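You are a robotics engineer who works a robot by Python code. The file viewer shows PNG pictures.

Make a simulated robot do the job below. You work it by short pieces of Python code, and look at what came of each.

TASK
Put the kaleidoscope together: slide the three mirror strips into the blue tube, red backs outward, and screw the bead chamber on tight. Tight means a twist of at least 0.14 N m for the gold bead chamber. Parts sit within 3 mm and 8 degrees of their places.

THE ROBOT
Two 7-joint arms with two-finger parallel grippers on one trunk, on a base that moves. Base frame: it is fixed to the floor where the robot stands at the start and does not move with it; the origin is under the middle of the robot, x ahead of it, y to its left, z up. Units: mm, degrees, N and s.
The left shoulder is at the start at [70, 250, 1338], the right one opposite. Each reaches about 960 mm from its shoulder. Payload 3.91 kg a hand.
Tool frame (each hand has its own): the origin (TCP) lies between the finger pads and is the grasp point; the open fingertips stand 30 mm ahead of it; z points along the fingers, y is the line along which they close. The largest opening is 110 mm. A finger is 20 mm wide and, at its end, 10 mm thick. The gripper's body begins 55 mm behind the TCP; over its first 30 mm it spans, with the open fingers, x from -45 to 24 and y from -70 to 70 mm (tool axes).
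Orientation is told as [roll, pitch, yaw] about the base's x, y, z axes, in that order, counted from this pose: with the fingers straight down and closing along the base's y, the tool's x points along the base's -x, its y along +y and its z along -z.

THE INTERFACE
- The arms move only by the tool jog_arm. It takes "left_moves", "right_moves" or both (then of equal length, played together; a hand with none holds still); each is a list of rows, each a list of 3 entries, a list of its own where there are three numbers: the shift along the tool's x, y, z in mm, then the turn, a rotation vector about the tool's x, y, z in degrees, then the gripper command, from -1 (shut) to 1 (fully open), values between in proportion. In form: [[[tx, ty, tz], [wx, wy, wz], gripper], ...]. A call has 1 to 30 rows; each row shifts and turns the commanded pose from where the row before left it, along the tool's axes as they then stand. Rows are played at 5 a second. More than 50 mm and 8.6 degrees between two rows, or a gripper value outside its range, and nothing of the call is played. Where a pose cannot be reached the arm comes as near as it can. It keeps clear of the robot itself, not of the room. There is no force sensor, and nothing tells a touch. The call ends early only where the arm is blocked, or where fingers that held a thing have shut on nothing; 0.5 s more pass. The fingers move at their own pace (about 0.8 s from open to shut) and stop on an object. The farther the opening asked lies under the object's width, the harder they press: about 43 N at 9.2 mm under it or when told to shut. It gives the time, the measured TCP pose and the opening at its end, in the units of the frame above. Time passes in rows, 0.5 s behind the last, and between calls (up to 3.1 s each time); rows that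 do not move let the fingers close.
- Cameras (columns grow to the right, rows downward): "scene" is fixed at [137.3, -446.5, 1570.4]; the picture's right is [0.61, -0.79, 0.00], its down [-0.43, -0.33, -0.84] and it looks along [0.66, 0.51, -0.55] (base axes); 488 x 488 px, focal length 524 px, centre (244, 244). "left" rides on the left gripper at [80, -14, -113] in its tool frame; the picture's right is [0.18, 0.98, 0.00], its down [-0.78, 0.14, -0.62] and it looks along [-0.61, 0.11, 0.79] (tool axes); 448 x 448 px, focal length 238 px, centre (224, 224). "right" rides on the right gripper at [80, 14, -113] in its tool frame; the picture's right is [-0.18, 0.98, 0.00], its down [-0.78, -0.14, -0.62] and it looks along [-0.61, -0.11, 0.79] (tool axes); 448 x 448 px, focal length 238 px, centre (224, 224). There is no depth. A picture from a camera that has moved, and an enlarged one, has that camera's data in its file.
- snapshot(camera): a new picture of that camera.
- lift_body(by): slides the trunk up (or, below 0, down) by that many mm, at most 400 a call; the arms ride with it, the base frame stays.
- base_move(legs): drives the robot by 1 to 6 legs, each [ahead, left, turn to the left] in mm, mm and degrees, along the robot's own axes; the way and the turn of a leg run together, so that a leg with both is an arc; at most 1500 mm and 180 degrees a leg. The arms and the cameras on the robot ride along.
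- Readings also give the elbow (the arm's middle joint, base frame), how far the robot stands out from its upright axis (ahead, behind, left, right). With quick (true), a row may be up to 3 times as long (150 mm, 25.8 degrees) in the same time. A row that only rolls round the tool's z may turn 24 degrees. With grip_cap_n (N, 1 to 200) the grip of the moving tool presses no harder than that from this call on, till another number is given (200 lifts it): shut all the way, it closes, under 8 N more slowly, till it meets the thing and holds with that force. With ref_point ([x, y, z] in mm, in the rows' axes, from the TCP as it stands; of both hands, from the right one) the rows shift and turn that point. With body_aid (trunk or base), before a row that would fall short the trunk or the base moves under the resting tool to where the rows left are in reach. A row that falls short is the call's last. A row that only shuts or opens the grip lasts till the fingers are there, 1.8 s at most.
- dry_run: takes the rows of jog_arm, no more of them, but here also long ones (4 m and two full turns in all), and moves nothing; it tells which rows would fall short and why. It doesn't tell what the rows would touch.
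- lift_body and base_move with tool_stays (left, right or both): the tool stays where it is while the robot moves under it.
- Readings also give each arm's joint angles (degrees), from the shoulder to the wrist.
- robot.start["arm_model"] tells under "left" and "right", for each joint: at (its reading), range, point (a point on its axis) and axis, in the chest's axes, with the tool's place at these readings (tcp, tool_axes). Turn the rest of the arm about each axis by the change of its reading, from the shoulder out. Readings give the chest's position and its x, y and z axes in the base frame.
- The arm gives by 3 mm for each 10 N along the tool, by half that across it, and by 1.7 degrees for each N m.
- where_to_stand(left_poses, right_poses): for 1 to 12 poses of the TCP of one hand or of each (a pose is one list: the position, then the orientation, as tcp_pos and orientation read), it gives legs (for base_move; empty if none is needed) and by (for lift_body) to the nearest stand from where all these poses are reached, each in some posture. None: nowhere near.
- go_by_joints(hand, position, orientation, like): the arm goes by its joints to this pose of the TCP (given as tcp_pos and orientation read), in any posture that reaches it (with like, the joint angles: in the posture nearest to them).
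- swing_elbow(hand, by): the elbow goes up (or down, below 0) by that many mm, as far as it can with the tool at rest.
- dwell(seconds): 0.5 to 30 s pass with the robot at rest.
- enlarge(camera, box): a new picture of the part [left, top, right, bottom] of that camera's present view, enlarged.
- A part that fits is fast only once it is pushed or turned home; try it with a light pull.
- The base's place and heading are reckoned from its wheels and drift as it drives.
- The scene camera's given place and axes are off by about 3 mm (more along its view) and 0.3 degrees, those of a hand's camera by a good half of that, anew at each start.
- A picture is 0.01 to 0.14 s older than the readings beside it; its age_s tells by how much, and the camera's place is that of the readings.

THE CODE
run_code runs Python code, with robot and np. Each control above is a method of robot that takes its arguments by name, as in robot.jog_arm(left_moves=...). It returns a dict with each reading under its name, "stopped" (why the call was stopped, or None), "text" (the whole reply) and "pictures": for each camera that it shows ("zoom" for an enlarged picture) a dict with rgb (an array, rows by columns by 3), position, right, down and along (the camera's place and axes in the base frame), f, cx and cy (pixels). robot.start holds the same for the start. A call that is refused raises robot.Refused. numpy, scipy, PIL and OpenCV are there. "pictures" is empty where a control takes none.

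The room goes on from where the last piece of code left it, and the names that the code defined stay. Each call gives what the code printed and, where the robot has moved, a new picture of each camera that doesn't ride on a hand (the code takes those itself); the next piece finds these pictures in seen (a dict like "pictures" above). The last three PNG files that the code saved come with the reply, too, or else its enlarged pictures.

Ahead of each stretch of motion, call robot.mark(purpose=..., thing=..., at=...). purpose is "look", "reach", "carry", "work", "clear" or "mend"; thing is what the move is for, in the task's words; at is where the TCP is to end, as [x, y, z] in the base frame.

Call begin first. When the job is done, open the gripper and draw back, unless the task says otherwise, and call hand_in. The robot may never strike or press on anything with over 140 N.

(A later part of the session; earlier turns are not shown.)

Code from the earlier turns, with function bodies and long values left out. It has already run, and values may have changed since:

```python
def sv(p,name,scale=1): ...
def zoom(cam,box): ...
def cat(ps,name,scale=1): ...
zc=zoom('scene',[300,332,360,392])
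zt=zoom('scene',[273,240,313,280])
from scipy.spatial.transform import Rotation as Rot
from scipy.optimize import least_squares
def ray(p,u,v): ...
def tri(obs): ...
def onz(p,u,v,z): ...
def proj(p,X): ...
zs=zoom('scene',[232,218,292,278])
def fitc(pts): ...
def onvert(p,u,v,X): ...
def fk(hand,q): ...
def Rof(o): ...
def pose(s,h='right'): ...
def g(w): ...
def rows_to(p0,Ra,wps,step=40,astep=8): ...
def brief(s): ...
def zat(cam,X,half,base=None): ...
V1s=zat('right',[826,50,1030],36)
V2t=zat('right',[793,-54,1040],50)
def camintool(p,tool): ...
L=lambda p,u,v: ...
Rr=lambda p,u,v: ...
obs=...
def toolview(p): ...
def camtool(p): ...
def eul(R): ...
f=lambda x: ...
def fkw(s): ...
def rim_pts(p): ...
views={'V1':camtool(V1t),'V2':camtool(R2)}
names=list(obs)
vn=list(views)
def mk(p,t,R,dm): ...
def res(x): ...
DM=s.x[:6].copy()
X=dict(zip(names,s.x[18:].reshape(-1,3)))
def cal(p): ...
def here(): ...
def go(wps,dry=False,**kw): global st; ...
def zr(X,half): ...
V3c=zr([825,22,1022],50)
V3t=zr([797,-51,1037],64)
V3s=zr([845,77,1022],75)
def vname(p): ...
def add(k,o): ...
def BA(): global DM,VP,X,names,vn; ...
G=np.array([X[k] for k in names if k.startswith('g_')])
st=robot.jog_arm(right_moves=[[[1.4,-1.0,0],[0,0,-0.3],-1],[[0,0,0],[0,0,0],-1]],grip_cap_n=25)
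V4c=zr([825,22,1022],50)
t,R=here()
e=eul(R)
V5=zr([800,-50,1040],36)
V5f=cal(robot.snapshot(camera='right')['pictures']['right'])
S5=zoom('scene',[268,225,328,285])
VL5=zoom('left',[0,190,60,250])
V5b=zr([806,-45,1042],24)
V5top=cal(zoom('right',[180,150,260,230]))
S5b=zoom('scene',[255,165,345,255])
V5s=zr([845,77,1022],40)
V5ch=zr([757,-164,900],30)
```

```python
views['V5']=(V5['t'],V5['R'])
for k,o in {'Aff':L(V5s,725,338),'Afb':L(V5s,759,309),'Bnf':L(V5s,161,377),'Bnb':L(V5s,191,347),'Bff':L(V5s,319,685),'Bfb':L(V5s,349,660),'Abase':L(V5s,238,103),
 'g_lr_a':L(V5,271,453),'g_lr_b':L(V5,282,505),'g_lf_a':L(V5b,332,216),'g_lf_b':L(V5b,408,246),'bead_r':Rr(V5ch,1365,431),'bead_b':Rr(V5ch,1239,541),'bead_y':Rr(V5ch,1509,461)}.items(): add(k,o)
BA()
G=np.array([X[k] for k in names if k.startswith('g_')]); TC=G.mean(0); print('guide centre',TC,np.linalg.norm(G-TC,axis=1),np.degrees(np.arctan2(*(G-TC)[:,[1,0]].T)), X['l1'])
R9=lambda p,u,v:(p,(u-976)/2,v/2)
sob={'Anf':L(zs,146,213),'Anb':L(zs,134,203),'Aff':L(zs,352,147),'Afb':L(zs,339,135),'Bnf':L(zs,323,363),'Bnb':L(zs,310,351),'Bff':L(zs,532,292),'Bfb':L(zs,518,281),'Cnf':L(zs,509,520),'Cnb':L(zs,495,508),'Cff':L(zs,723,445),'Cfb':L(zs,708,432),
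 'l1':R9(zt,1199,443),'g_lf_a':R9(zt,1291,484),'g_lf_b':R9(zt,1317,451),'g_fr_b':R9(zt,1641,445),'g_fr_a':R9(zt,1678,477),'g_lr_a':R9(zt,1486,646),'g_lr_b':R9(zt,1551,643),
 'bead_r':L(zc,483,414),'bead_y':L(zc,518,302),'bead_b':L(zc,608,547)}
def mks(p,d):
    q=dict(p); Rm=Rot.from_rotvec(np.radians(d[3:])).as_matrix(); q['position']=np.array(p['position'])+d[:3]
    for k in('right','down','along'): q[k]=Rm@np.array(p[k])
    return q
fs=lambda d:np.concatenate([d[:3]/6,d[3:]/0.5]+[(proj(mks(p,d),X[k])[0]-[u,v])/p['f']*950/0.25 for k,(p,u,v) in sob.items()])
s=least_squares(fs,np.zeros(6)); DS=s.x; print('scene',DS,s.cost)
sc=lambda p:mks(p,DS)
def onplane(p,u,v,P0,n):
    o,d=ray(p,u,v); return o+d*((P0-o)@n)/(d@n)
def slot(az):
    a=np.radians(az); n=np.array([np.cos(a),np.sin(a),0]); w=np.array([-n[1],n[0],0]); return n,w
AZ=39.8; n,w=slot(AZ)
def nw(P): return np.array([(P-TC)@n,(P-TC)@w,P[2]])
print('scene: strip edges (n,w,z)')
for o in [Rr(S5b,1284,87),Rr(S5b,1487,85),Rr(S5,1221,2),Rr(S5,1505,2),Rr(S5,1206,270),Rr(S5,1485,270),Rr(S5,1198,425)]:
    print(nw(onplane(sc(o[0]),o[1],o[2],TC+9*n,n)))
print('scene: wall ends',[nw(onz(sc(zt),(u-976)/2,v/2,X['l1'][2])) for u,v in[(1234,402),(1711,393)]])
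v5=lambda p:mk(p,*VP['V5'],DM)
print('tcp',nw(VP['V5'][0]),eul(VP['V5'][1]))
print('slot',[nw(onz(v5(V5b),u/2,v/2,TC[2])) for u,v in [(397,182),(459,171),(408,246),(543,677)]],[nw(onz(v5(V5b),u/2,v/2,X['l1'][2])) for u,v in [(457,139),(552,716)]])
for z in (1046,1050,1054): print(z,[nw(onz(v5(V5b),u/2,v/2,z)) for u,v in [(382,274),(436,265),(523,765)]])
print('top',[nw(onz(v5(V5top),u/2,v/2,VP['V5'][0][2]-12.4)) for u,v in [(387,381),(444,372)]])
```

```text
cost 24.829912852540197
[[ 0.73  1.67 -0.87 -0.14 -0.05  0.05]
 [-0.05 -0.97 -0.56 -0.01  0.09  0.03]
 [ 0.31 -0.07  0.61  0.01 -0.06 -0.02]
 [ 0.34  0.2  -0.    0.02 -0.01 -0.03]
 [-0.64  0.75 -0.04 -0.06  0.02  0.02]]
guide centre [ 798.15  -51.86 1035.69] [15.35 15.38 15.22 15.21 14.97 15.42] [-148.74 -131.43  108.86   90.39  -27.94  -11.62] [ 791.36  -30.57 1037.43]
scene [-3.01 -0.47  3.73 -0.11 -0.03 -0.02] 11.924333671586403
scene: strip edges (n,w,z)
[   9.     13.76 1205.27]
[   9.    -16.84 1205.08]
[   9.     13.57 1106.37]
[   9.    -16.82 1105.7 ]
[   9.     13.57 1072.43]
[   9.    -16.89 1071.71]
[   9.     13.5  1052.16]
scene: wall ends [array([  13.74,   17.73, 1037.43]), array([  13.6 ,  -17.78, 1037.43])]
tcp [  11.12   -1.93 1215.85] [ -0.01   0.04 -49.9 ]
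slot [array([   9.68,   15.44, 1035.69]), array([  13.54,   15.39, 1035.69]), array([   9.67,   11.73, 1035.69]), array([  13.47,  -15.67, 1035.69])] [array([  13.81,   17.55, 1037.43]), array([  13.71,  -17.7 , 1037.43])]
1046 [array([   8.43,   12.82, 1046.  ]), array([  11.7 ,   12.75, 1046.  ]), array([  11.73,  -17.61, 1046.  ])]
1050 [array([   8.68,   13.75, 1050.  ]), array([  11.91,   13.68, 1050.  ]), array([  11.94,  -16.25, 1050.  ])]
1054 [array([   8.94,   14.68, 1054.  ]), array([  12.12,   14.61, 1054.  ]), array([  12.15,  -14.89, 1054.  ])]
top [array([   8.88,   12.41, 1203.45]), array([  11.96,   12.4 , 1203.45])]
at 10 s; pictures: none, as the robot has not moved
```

```python
def jog(rows,**kw):
    global st
    st=robot.jog_arm(right_moves=[[list(map(float,a)),list(map(float,b)),float(c)] for a,b,c in rows],**kw); brief(st); t,R=here(); print(' cam-derived',t,eul(R))
Z3=[0,0,0]
robot.mark(purpose='carry',thing='first mirror strip',at=[807,-44.5,1207])
jog([([1.6,1.35,5],Z3,-1),([0,0,4],Z3,-1)])
V6=zr([803,-47,1038],24); S6=zoom('scene',[278,225,318,265]); cat([V6,S6],'a.png',2)
```

```text
t 10.8 tcp [806.8, -43.8, 1206.4] [-0.1, 0.0, -50.1] w 1.9 q [89.6, 23.2, -79.9, 76.7, -92.7, 99.5, -67.4] elb [617.9, -360.8, 1339.9] chest [118.0, -48.2, 1337.5] stopped None
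 cam-derived [ 807.36  -43.02 1206.81] [  0.03   0.12 -49.94]
at 11 s; pictures: scene, a.png
```

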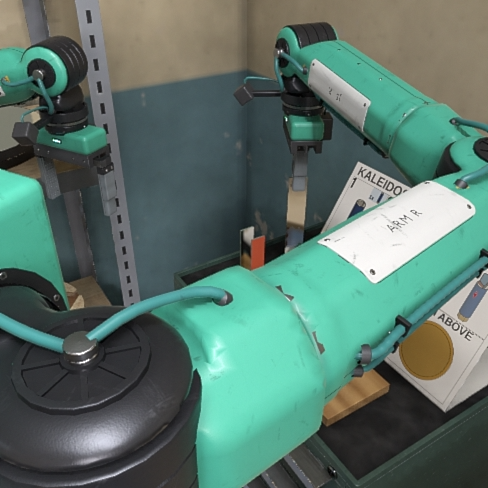

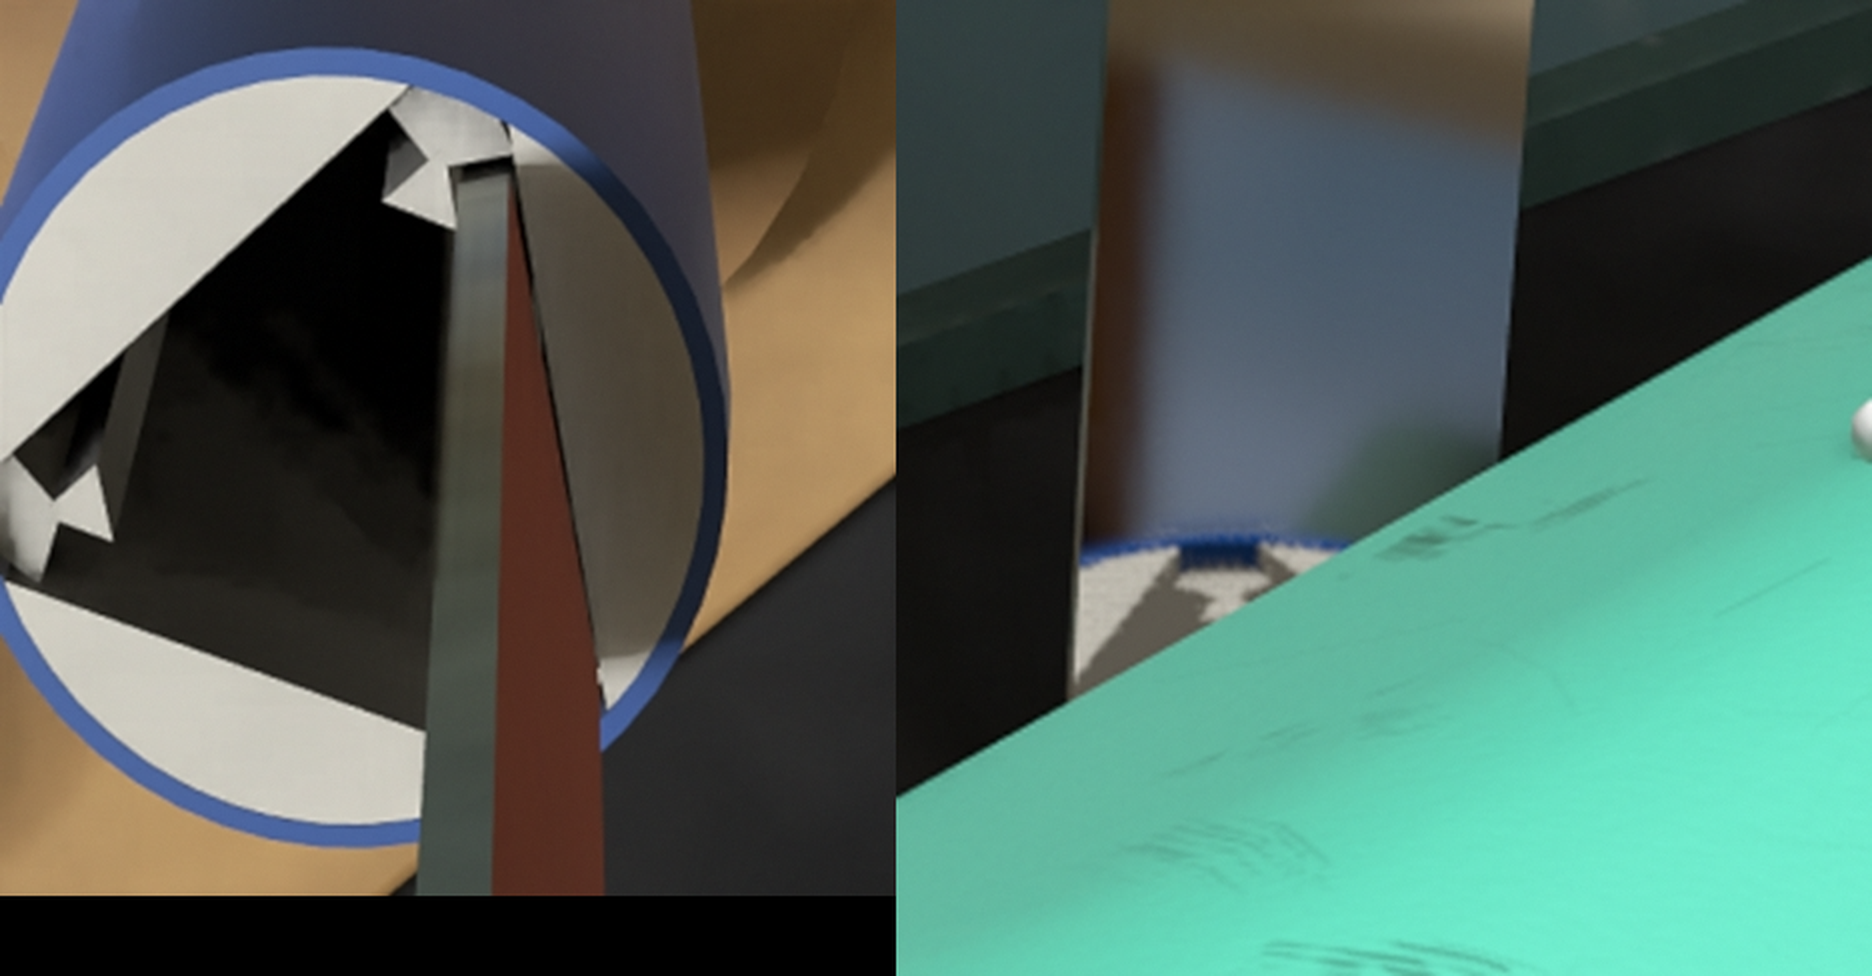

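```python
ZR=X['l1'][2]
def M(az,nn,ww,z=None):
    n_,w_=slot(az); P=TC+nn*n_+ww*w_; 
    if z is not None: P[2]=z
    return P
def fixview(p,pts):
    def mv(d): return mk(p,p['t']+d[:3],Rot.from_rotvec(np.radians(d[3:])).as_matrix()@p['R'],DM)
    s=least_squares(lambda d:np.concatenate([d[:2]/1.2,d[2:3]/0.5,d[3:]/0.07]+[(proj(mv(d),P)[0]-[u/2,v/2])/0.7 for P,u,v in pts]),np.zeros(6))
    print('view fix',s.x,round(s.cost,2)); q=mv(s.x); q['t']=p['t']+s.x[:3]; q['R']=Rot.from_rotvec(np.radians(s.x[3:])).as_matrix()@p['R']; return q
v6=fixview(V6,[(X['g_lf_a'],381,202),(X['g_lf_b'],457,231),(X['g_lr_a'],98,464),(X['g_lr_b'],114,542),(M(AZ,9.68,15.44),448,167),(M(AZ,13.54,15.39),511,155)])
print('tcp',nw(v6['t']))
for z in (1039,1040,1041): print(z,[nw(onz(v6,u/2,v/2,z)) for u,v in [(459,182),(511,173),(600,680)]])
for o in [Rr(S6,1109,2),Rr(S6,1535,2),Rr(S6,1088,440),Rr(S6,1502,440),Rr(S6,1076,680)]:
    print(nw(onplane(sc(o[0]),o[1],o[2],TC+10.2*n,n)))
```

```text
view fix [ 0.61 -0.83 -0.12  0.   -0.01 -0.04] 4.21
tcp [  12.68   -0.14 1206.7 ]
1039 [array([  10.42,   15.24, 1039.  ]), array([  13.55,   15.19, 1039.  ]), array([  13.59,  -15.4 , 1039.  ])]
1040 [array([  10.48,   15.47, 1040.  ]), array([  13.6 ,   15.42, 1040.  ]), array([  13.64,  -15.06, 1040.  ])]
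1041 [array([  10.54,   15.7 , 1041.  ]), array([  13.65,   15.65, 1041.  ]), array([  13.7 ,  -14.72, 1041.  ])]
[  10.2    15.58 1105.78]
[  10.2   -14.85 1105.11]
[  10.2    15.37 1068.68]
[  10.2   -14.86 1067.96]
[  10.2    15.29 1047.64]
at 11 s; pictures: none, as the robot has not moved
```

```python
robot.mark(purpose='work',thing='first mirror strip',at=[807,-44.5,1198])
jog([([-0.2,-0.35,1],Z3,-1),([0,0,2],Z3,-1),([0,0,2],Z3,-1),([0,0,3],Z3,-1)])
V7=zr([803,-47,1038],24); S7=zoom('scene',[255,165,345,255]); cat([V7,S7],'a.png',2)
```

```text
t 11.9 tcp [808.0, -44.4, 1198.7] [0.0, 0.0, -50.1] w 1.9 q [89.2, 23.2, -80.2, 76.5, -93.1, 98.9, -67.6] elb [618.8, -361.8, 1335.0] chest [118.0, -48.2, 1337.5] stopped None
 cam-derived [ 808.48  -43.52 1199.97] [  0.1    0.08 -49.98]
at 12 s; pictures: scene, a.png
```

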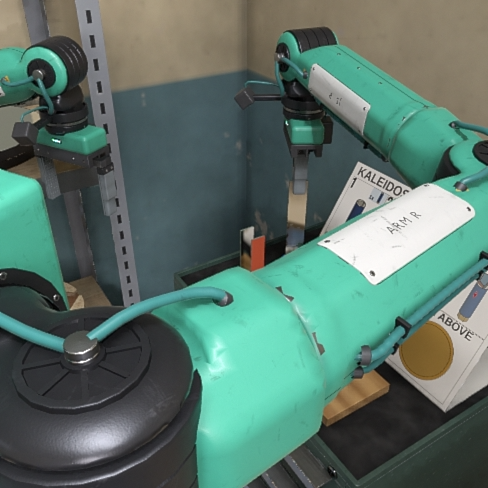

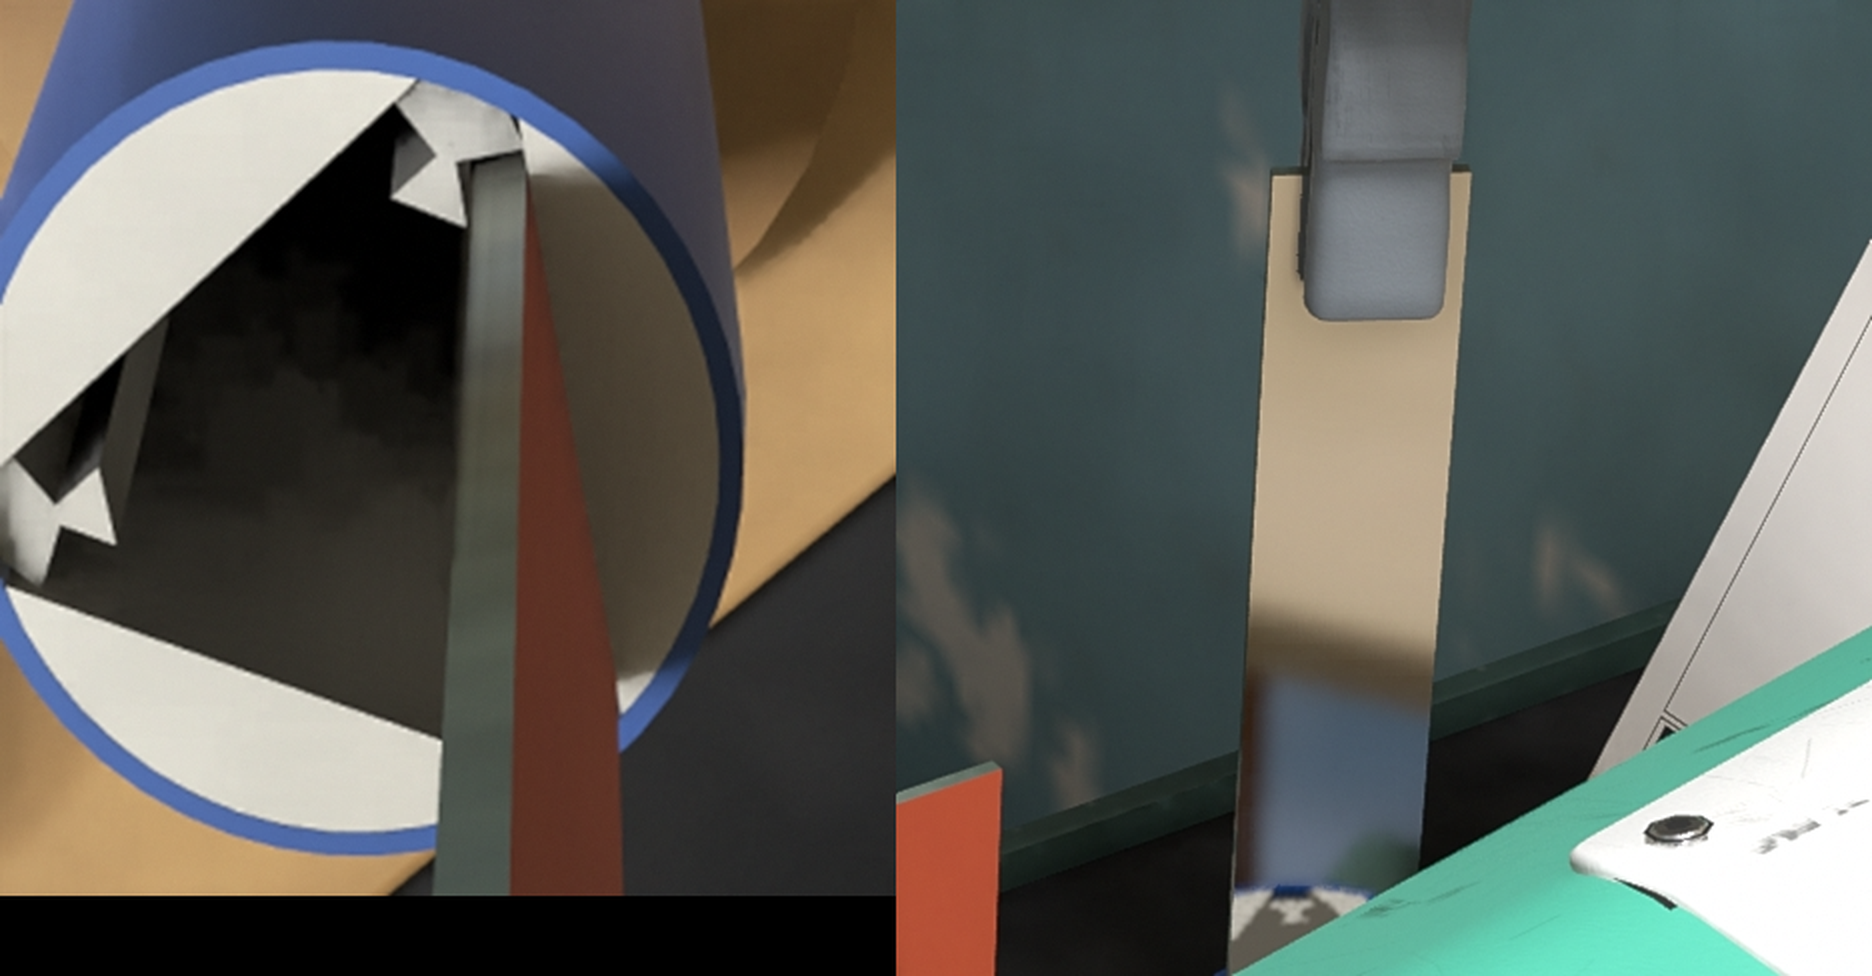

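```python
robot.mark(purpose='work',thing='first mirror strip',at=[807,-44.5,1070])
jog([([0,-0.3,6],Z3,-1),([0,-0.3,9],Z3,-1)]+[([0,0,13],Z3,-1)]*8+[([0,0,6],Z3,-1),([0,0,3],Z3,-1)])
V8=zr([803,-47,1038],64); S8=zoom('scene',[255,185,345,275]); VL8=zoom('left',[0,140,100,240]); cat([V8,VL8],'a.png',2)
```

```text
t 14.6 tcp [806.1, -45.3, 1070.1] [-0.1, 0.0, -50.1] w 1.9 q [79.8, 23.4, -84.6, 76.1, -99.5, 88.9, -68.2] elb [610.8, -364.8, 1271.7] chest [117.9, -48.2, 1337.5] stopped None
 cam-derived [ 808.1   -43.39 1071.02] [  0.09   0.04 -49.83]
at 15 s; pictures: scene, a.png
```

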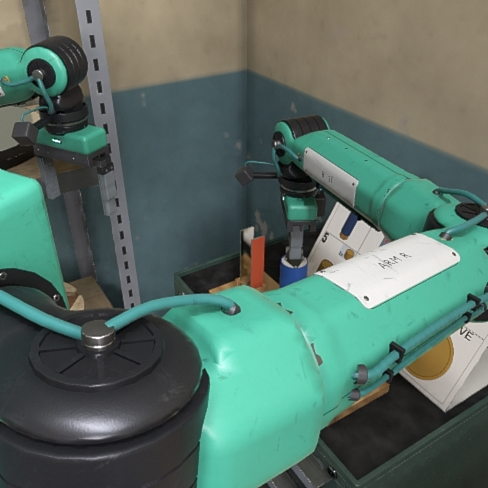

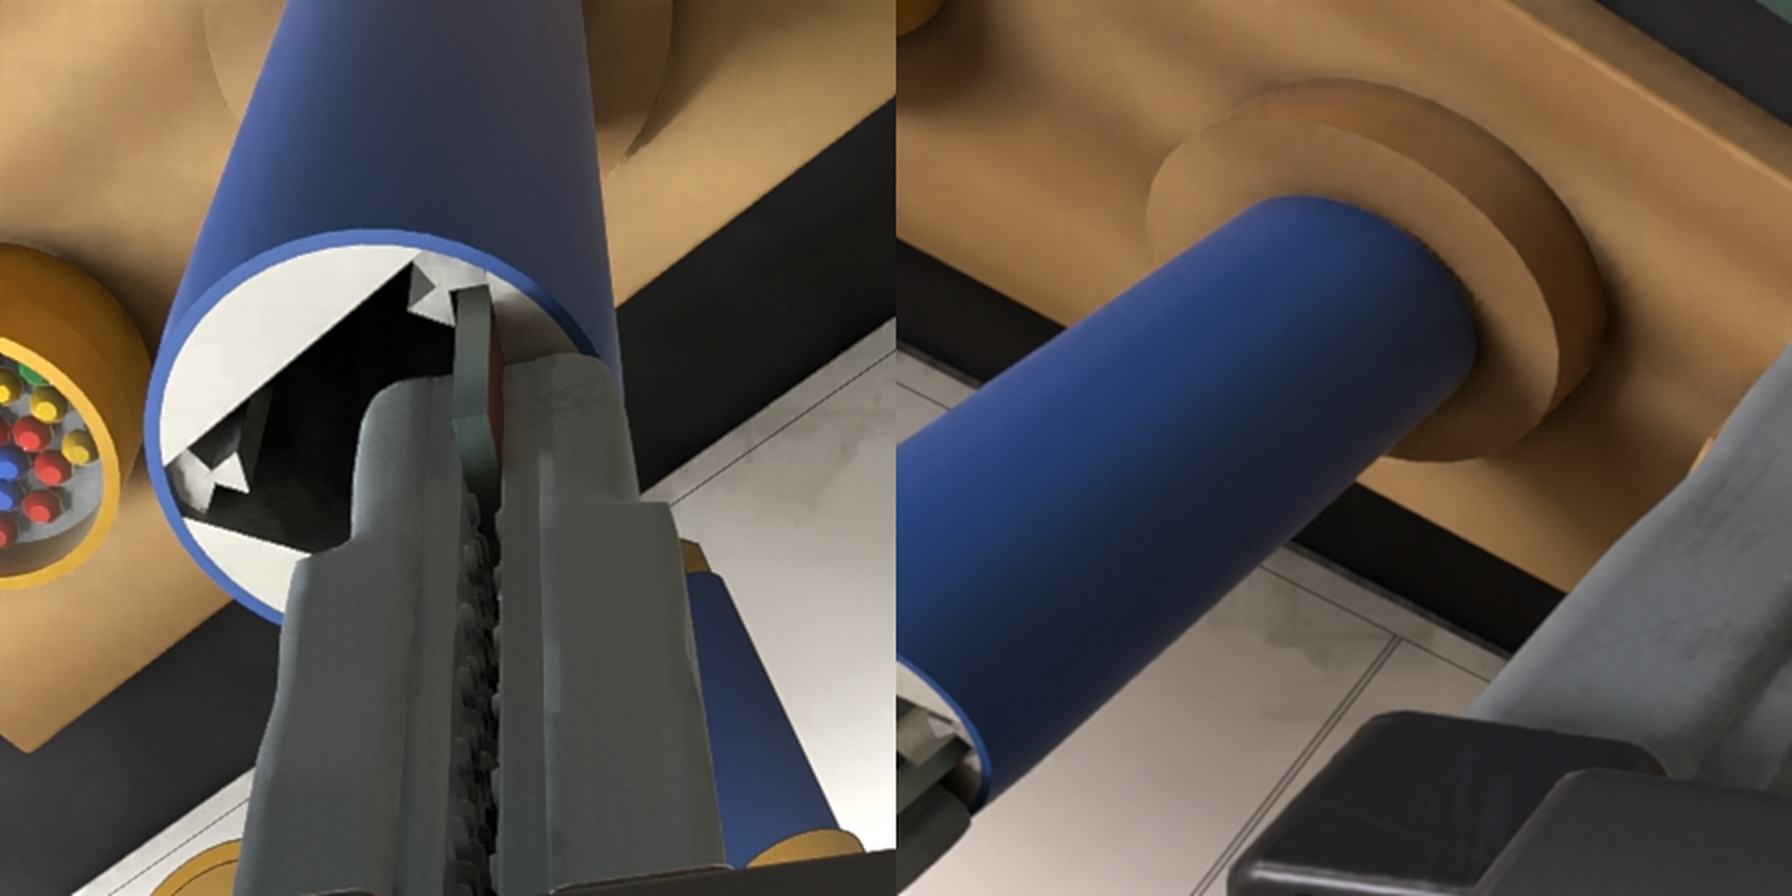

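```python
S8=zoom('scene',[273,232,317,276])
robot.mark(purpose='clear',thing='first mirror strip',at=[807,-44.5,1070])
jog([(Z3,Z3,g(24))])
V9=zr([803,-47,1038],64); S9=zoom('scene',[273,232,317,276]); cat([S8,S9],'a.png',2); sv(V9,'b.png',2)
```

```text
t 15.2 tcp [806.2, -44.1, 1070.4] [0.0, 0.0, -50.5] w 24.0 q [79.8, 23.2, -84.5, 76.0, -99.5, 89.0, -67.7] elb [612.3, -364.7, 1272.5] chest [117.9, -48.1, 1337.5] stopped None
 cam-derived [ 807.53  -43.94 1070.76] [ -0.01  -0.04 -50.41]
at 15 s; pictures: scene, a.png, b.png
```

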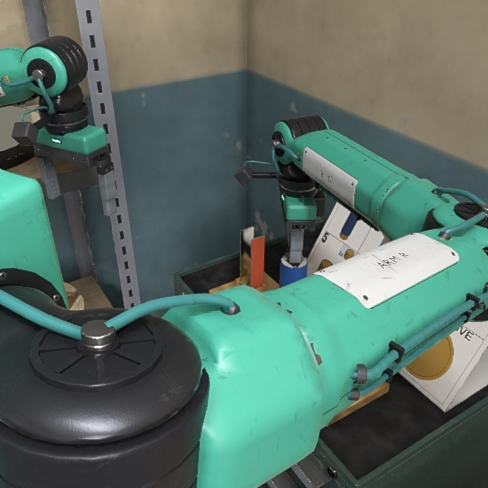

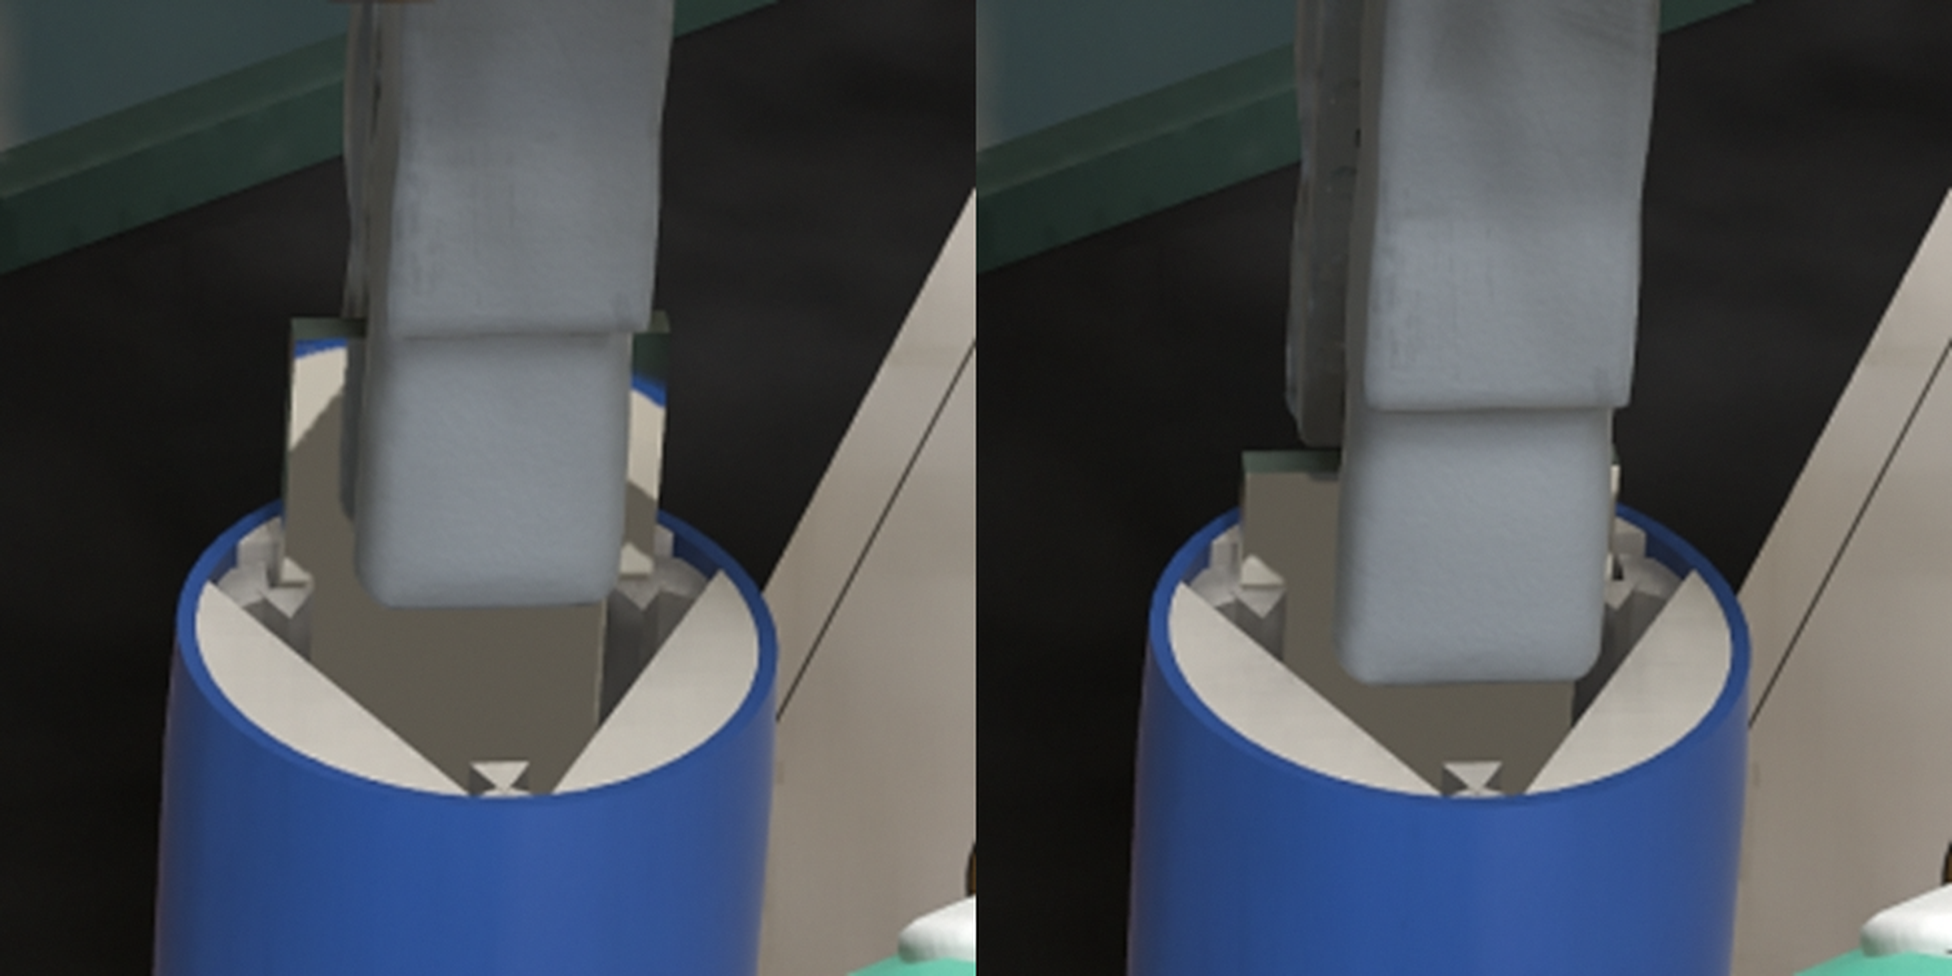

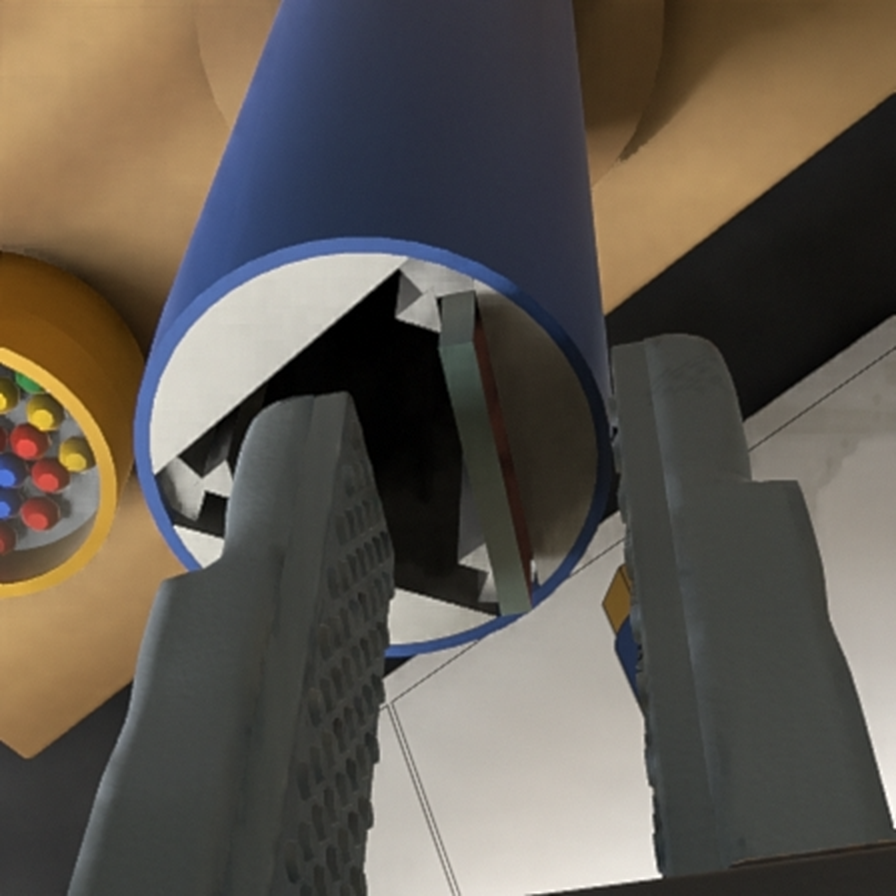

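```python
print('strip top',[nw(onplane(sc(S9),(u-976)/2,v/2,TC+10.2*n,n)) for u,v in [(1245,471),(1619,466)]],'before',nw(onplane(sc(S8),294/2,339/2,TC+10.4*n,n)))
nr,ur=slot(69.6); ur=-ur
cB=sum(X['B'+k] for k in('nf','nb','ff','fb'))/4; cA=sum(X['A'+k] for k in('nf','nb','ff','fb'))/4
gB=cB+2.5*nr+[0,0,14.5]; gA=cA+2.5*nr+[0,0,14.5]; print(gB,gA)
def here():
    p=robot.snapshot(camera='right')['pictures']['right']; t,R=camtool(p); t2,R2_=pose(st)
    return (t+t2)/2+[0.5,0.2,0.2], Rot.from_matrix([R,R2_]).mean().as_matrix()
t,R=here()
robot.mark(purpose='reach',thing='second mirror strip',at=gB.round(1).tolist())
go([(t+[0,0,22],[0,0,-50],g(24),22),(gB+[-6,-16,48],[0,0,-22],g(24),30),(gB+[0,0,26],[0,0,-20.3],g(24),30),(gB,[0,0,-20.3],g(24),13)])
V10=zr(cB,50); V10h=zr(cB+[-10,4,-125],40); cat([V10,V10h],'a.png',2)
```

```text
strip top [array([  10.2 ,   15.71, 1046.87]), array([  10.2 ,  -14.68, 1046.59])] before [  10.4    14.25 1059.5 ]
[ 839.77   60.59 1037.05] [ 853.87   98.22 1036.92]
t 17.3 tcp [838.9, 61.0, 1038.3] [0.0, 0.3, -20.1] w 24.0 q [79.5, 5.2, -86.9, 51.8, -99.4, 85.0, -103.8] elb [612.2, -236.6, 1265.2] chest [118.0, -47.8, 1337.7] stopped None
 cam-derived [ 840.1    61.38 1038.53] [  0.11   0.33 -20.04] miss [0.32 0.79 1.48]
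at 17 s; pictures: scene, a.png
```

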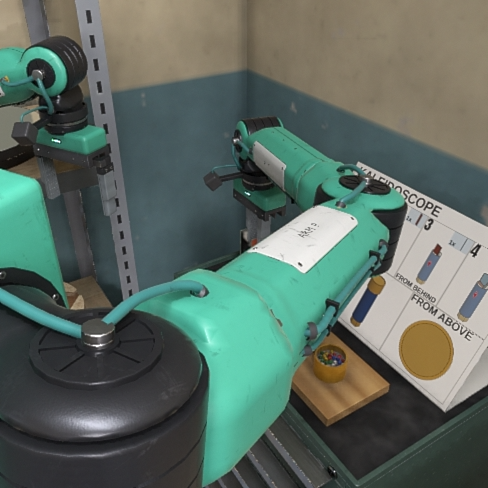

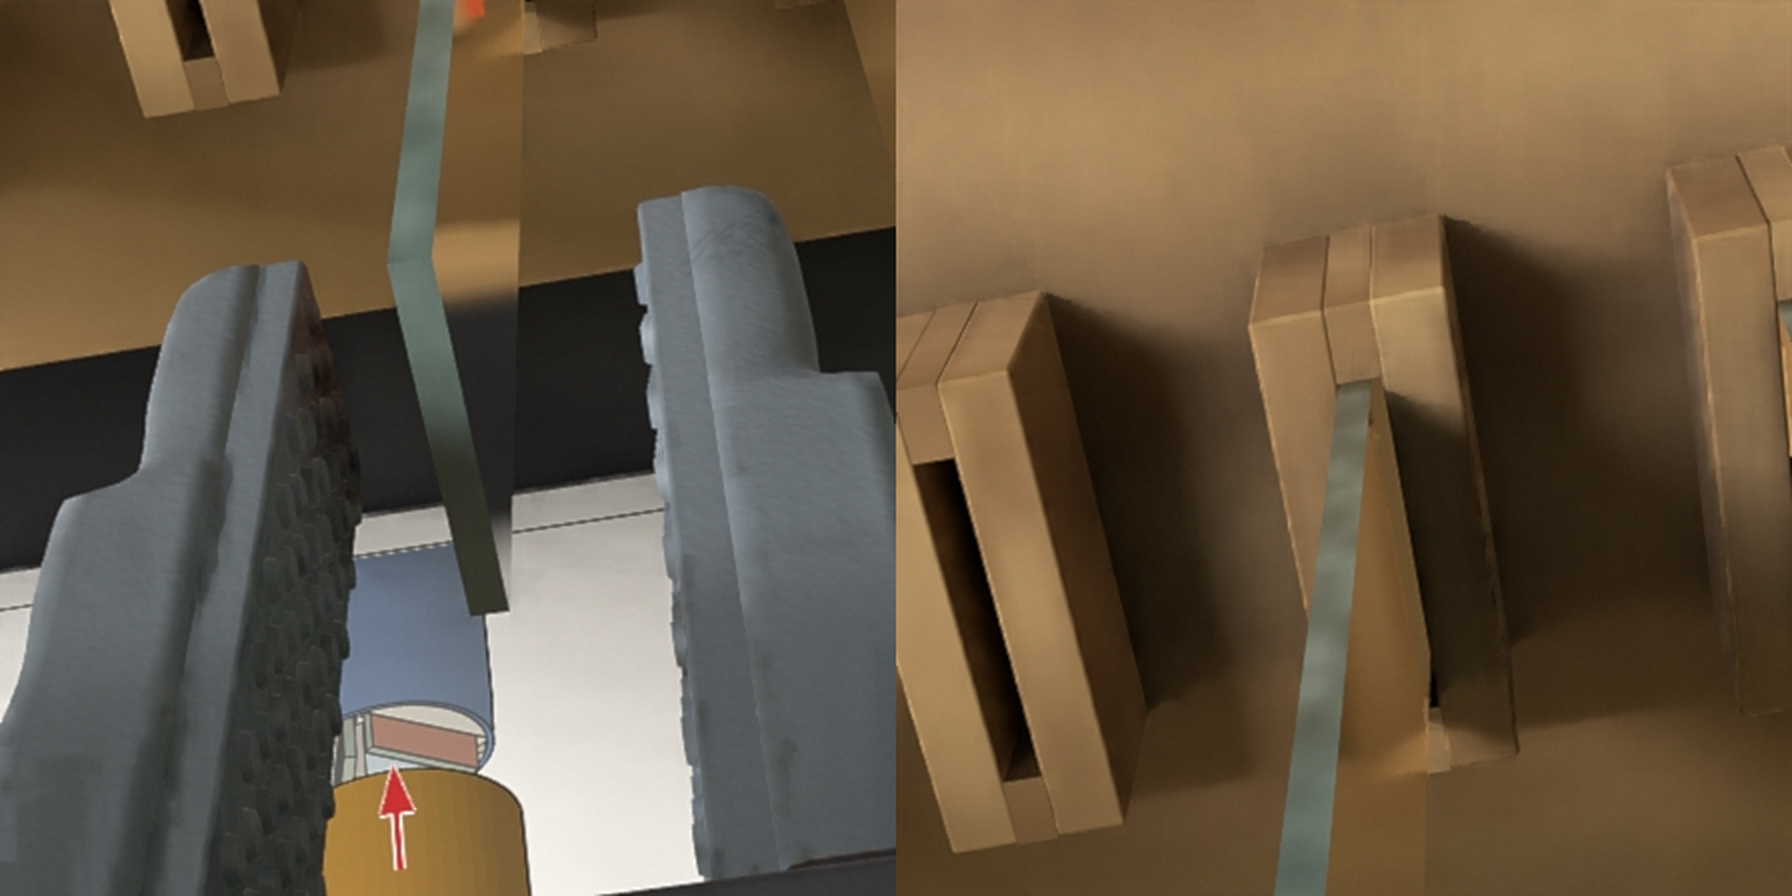

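```python
v10=fixview(V10,[(X['Bnf'],388,266),(X['Bnb'],432,258),(X['Bff'],470,615),(X['Bfb'],509,611)])
print(v10['t'],eul(v10['R']),'goal in tool',v10['R'].T@(gB-v10['t']))
print('base nf in tool',v10['R'].T@(onz(mk(V10h,v10['t'],v10['R'],DM),(1338-896)/2,385/2,896.5)-v10['t']), 'top nf',v10['R'].T@(X['Bnf']-v10['t']))
AZ=159.8; n,w=slot(AZ); tg=TC+11.6*n; tg[2]=1218; print(tg)
t,R=here()
go([(t+[0,0,40],eul(R),-1,20),(t+[0,0,165],[0,0,-60],-1,40),([820,20,1232],[0,0,-84],-1,40),(tg+[0,0,14],[0,0,-110.2],-1,25)],dry=True)
```

```text
view fix [-0.02 -0.11  0.09 -0.   -0.   -0.02] 2.33
[ 840.28   61.25 1038.45] [  0.22   0.35 -20.01] goal in tool [ 0.24 -0.79  1.39]
base nf in tool [ 15.02  -3.01 142.03] top nf [15.17 -4.81 16.03]
[ 787.26  -47.86 1218.  ]
15 every row is in reach
at 17 s; pictures: scene
```

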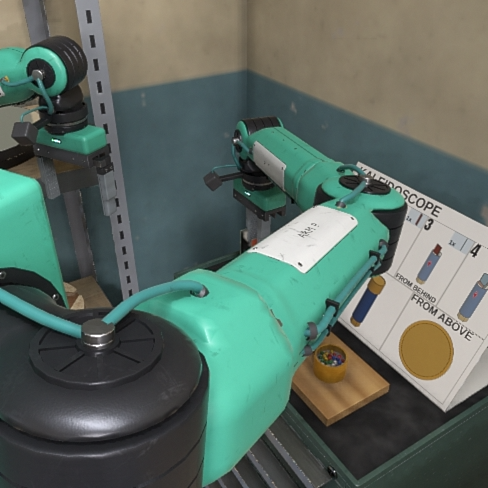

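```python
jog([([0.1,-1.0,2],Z3,-1),(Z3,Z3,-1)],grip_cap_n=25)
V11c=zr(cB,50)
robot.mark(purpose='carry',thing='second mirror strip',at=[787.3,-47.9,1222])
t,R=here(); e=eul(R)
if 0.3<st['right_grip_width']<4:
    go([(t+[0,0,40],e,-1,20),(t+[0,0,165],[0,0,-58],-1,40),([820,20,1232],[0,0,-82],-1,40),([789,-45,1231],[0,0,-106],-1,25),([787.3,-47.9,1223],[0,0,-110.2],-1,10)])
V12=zr([795,-51,1041],26); S12=zoom('scene',[255,175,345,265]); V12top=cal(zoom('right',[180,150,260,230]))
cat([V12,S12],'a.png',2); cat([V11c,V12top],'b.png',2)
```

```text
t 18.3 tcp [838.9, 59.3, 1036.7] [0.4, 0.1, -20.1] w 2.3 q [79.3, 5.7, -87.0, 52.6, -99.6, 84.6, -103.4] elb [610.8, -238.1, 1265.8] chest [117.8, -48.1, 1337.7] stopped None
 cam-derived [ 839.62   60.07 1036.61] [  0.41   0.15 -20.02]
t 21.8 tcp [786.9, -45.6, 1222.4] [0.1, -0.8, -110.6] w 1.8 q [89.4, 24.2, -77.6, 81.0, -92.9, 102.4, -3.7] elb [613.8, -369.1, 1341.0] chest [118.2, -48.8, 1339.1] stopped None
 cam-derived [ 787.46  -45.98 1222.8 ] [   0.17   -0.71 -110.46] miss [ 0.16  1.92 -0.2 ]
at 22 s; pictures: scene, a.png, b.png
```

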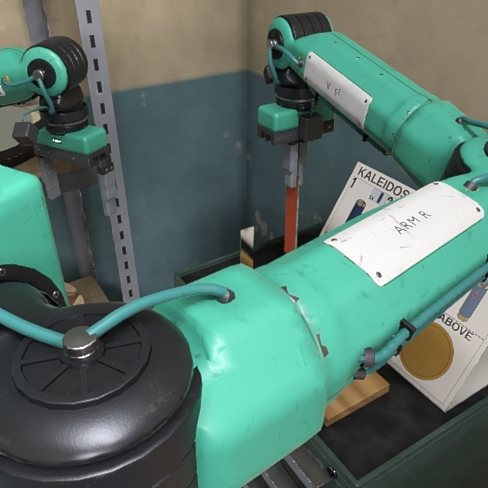

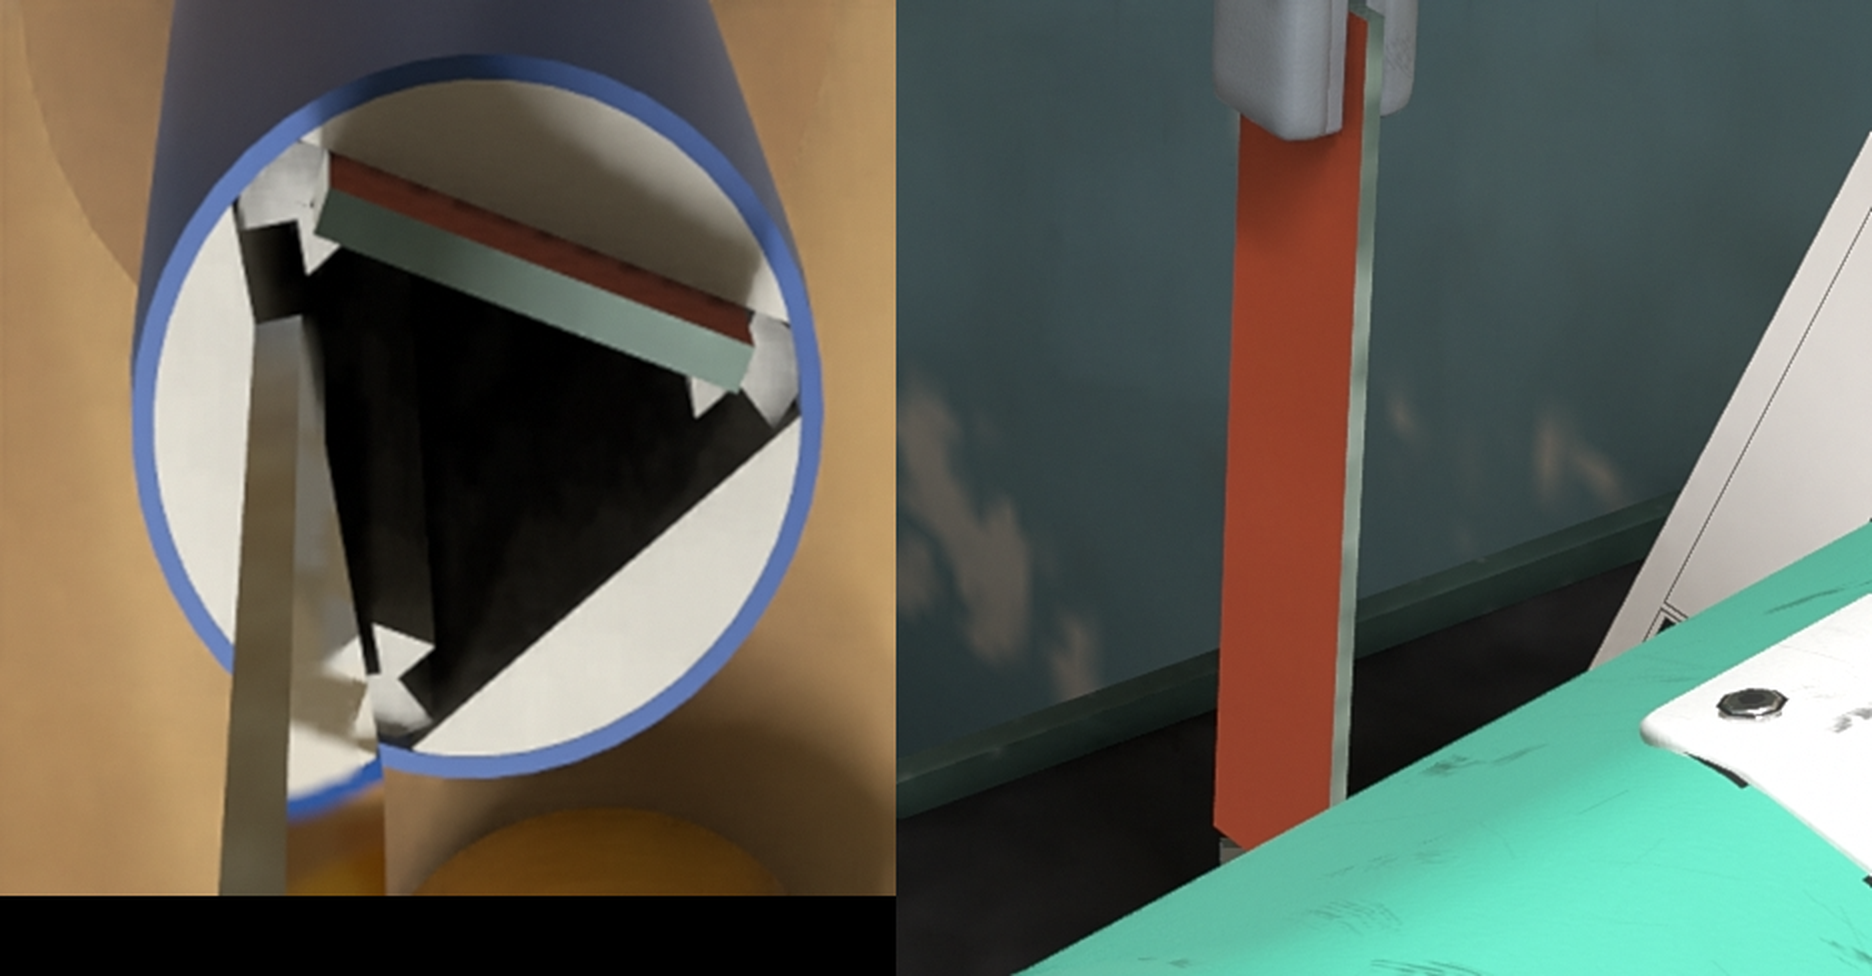

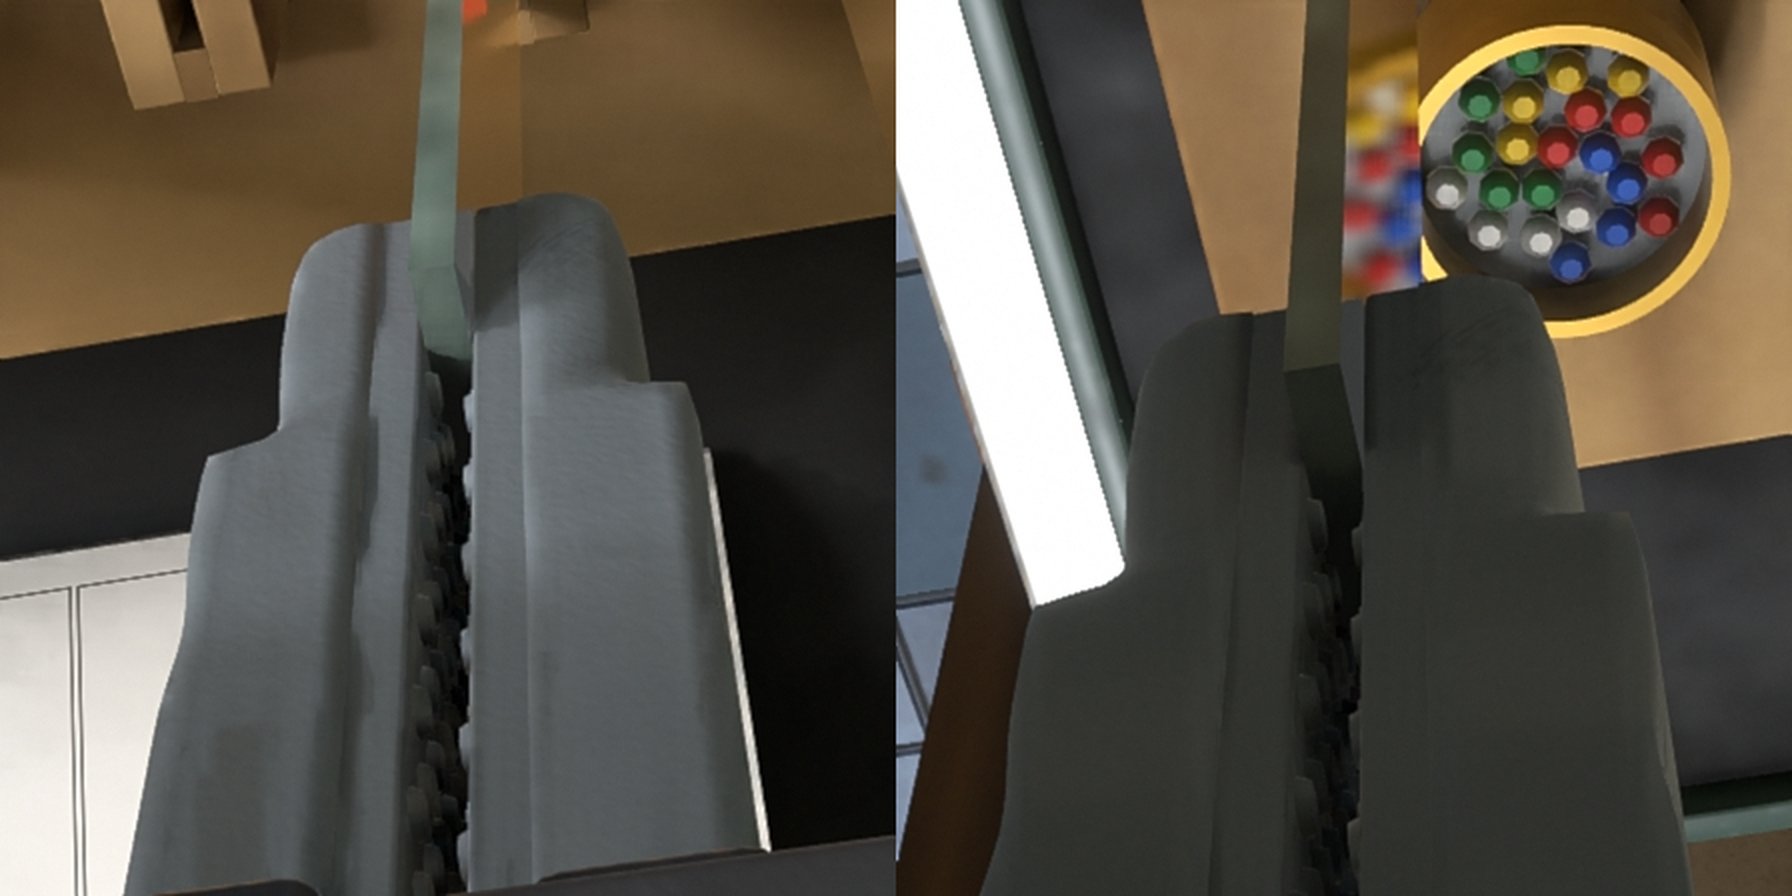

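```python
print('tube check (scene)',[proj(sc(S9),X[k])[0]*2+[976,0] for k in('g_lr_a','g_lr_b','l1')],'seen (1445,763),(1503,762),(1183,581)')
pts=[(X['g_lf_a'],307,276),(X['g_lr_a'],372,622),(X['g_lr_b'],435,645),(X['g_fr_a'],695,420),(M(AZ,9.68,-15.45),296,220),(M(AZ,13.54,-15.45),241,230)]
v12=fixview(V12,pts)
print('tcp',nw(v12['t']),eul(v12['R']))
print('slot',[nw(onz(v12,u/2,v/2,TC[2])) for _,u,v in pts], nw(onz(v12,380/2,673/2,TC[2])))
for z in (1051,1053,1055): print(z,[nw(onz(v12,u/2,v/2,z)) for u,v in [(254,324),(302,315),(381,765)]])
vt=mk(V12top,v12['t'],v12['R'],DM)
print('top',[nw(onz(vt,(u-896)/2,v/2,v12['t'][2]-14)) for u,v in [(1283,372),(1339,364)]])
for nn in (12.5,13.5): print('scene',[nw(onplane(sc(S12),(u-896)/2,v/2,TC+nn*n,n)) for u,v in [(1214,825),(1241,120),(1367,19),(1331,805)]])
print('tri bottom',nw(tri([(v12,254/2,324/2),(sc(S12),(1214-896)/2,825/2)])[0]),tri([(v12,254/2,324/2),(sc(S12),(1214-896)/2,825/2)])[1])
```

```text
tube check (scene) [array([1440.4 ,  764.13]), array([1498.36,  762.01]), array([1180.64,  581.05])] seen (1445,763),(1503,762),(1183,581)
view fix [ 1.29  0.56 -0.65  0.01  0.   -0.03] 13.62
tcp [  11.19   -1.91 1222.14] [   0.24   -0.61 -110.34]
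slot [array([   9.79,  -11.81, 1035.69]), array([   9.58,   11.88, 1035.69]), array([   5.4 ,   14.32, 1035.69]), array([ -15.06,    2.42, 1035.69]), array([   9.85,  -15.43, 1035.69]), array([  13.64,  -15.5 , 1035.69])] [   9.66   15.55 1035.69]
1051 [array([  13.02,  -13.25, 1051.  ]), array([   9.84,  -13.22, 1051.  ]), array([  10.01,   16.74, 1051.  ])]
1053 [array([  12.9 ,  -13.75, 1053.  ]), array([   9.74,  -13.71, 1053.  ]), array([   9.91,   16.03, 1053.  ])]
1055 [array([  12.78,  -14.25, 1055.  ]), array([   9.64,  -14.21, 1055.  ]), array([   9.81,   15.32, 1055.  ])]
top [array([  13.36,  -15.88, 1208.14]), array([  10.31,  -15.8 , 1208.14])]
scene [array([  12.5 ,  -14.22, 1054.36]), array([  12.5 ,  -16.8 , 1182.07]), array([  12.5 ,   11.95, 1210.8 ]), array([  12.5 ,   15.69, 1075.21])]
scene [array([  13.5 ,  -12.92, 1055.45]), array([  13.5,  -15.5, 1182.9]), array([  13.5 ,   13.19, 1211.56]), array([  13.5 ,   16.92, 1076.27])]
tri bottom [  12.73  -14.07 1054.52] [0.09, 0.09]
at 22 s; pictures: none, as the robot has not moved
```

```python
robot.mark(purpose='carry',thing='second mirror strip',at=[787.3,-47.9,1209])
jog([([0.85,-0.4,4],[0.15,0.75,0],-1),([0,0,5],Z3,-1),([0,0,4],Z3,-1)],ref_point=[0,0,168])
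V13=zr([795,-51,1038],26); S13=zoom('scene',[255,175,345,265]); cat([V13,S13],'a.png',2)
```

```text
t 22.9 tcp [785.6, -47.4, 1209.4] [-0.1, 0.5, -110.5] w 1.8 q [88.1, 25.1, -77.6, 82.1, -93.4, 100.6, -3.7] elb [614.1, -372.0, 1333.5] chest [118.0, -49.2, 1339.1] stopped None
 cam-derived [ 786.31  -47.7  1210.09] [  -0.05    0.44 -110.46]
at 23 s; pictures: scene, a.png
```

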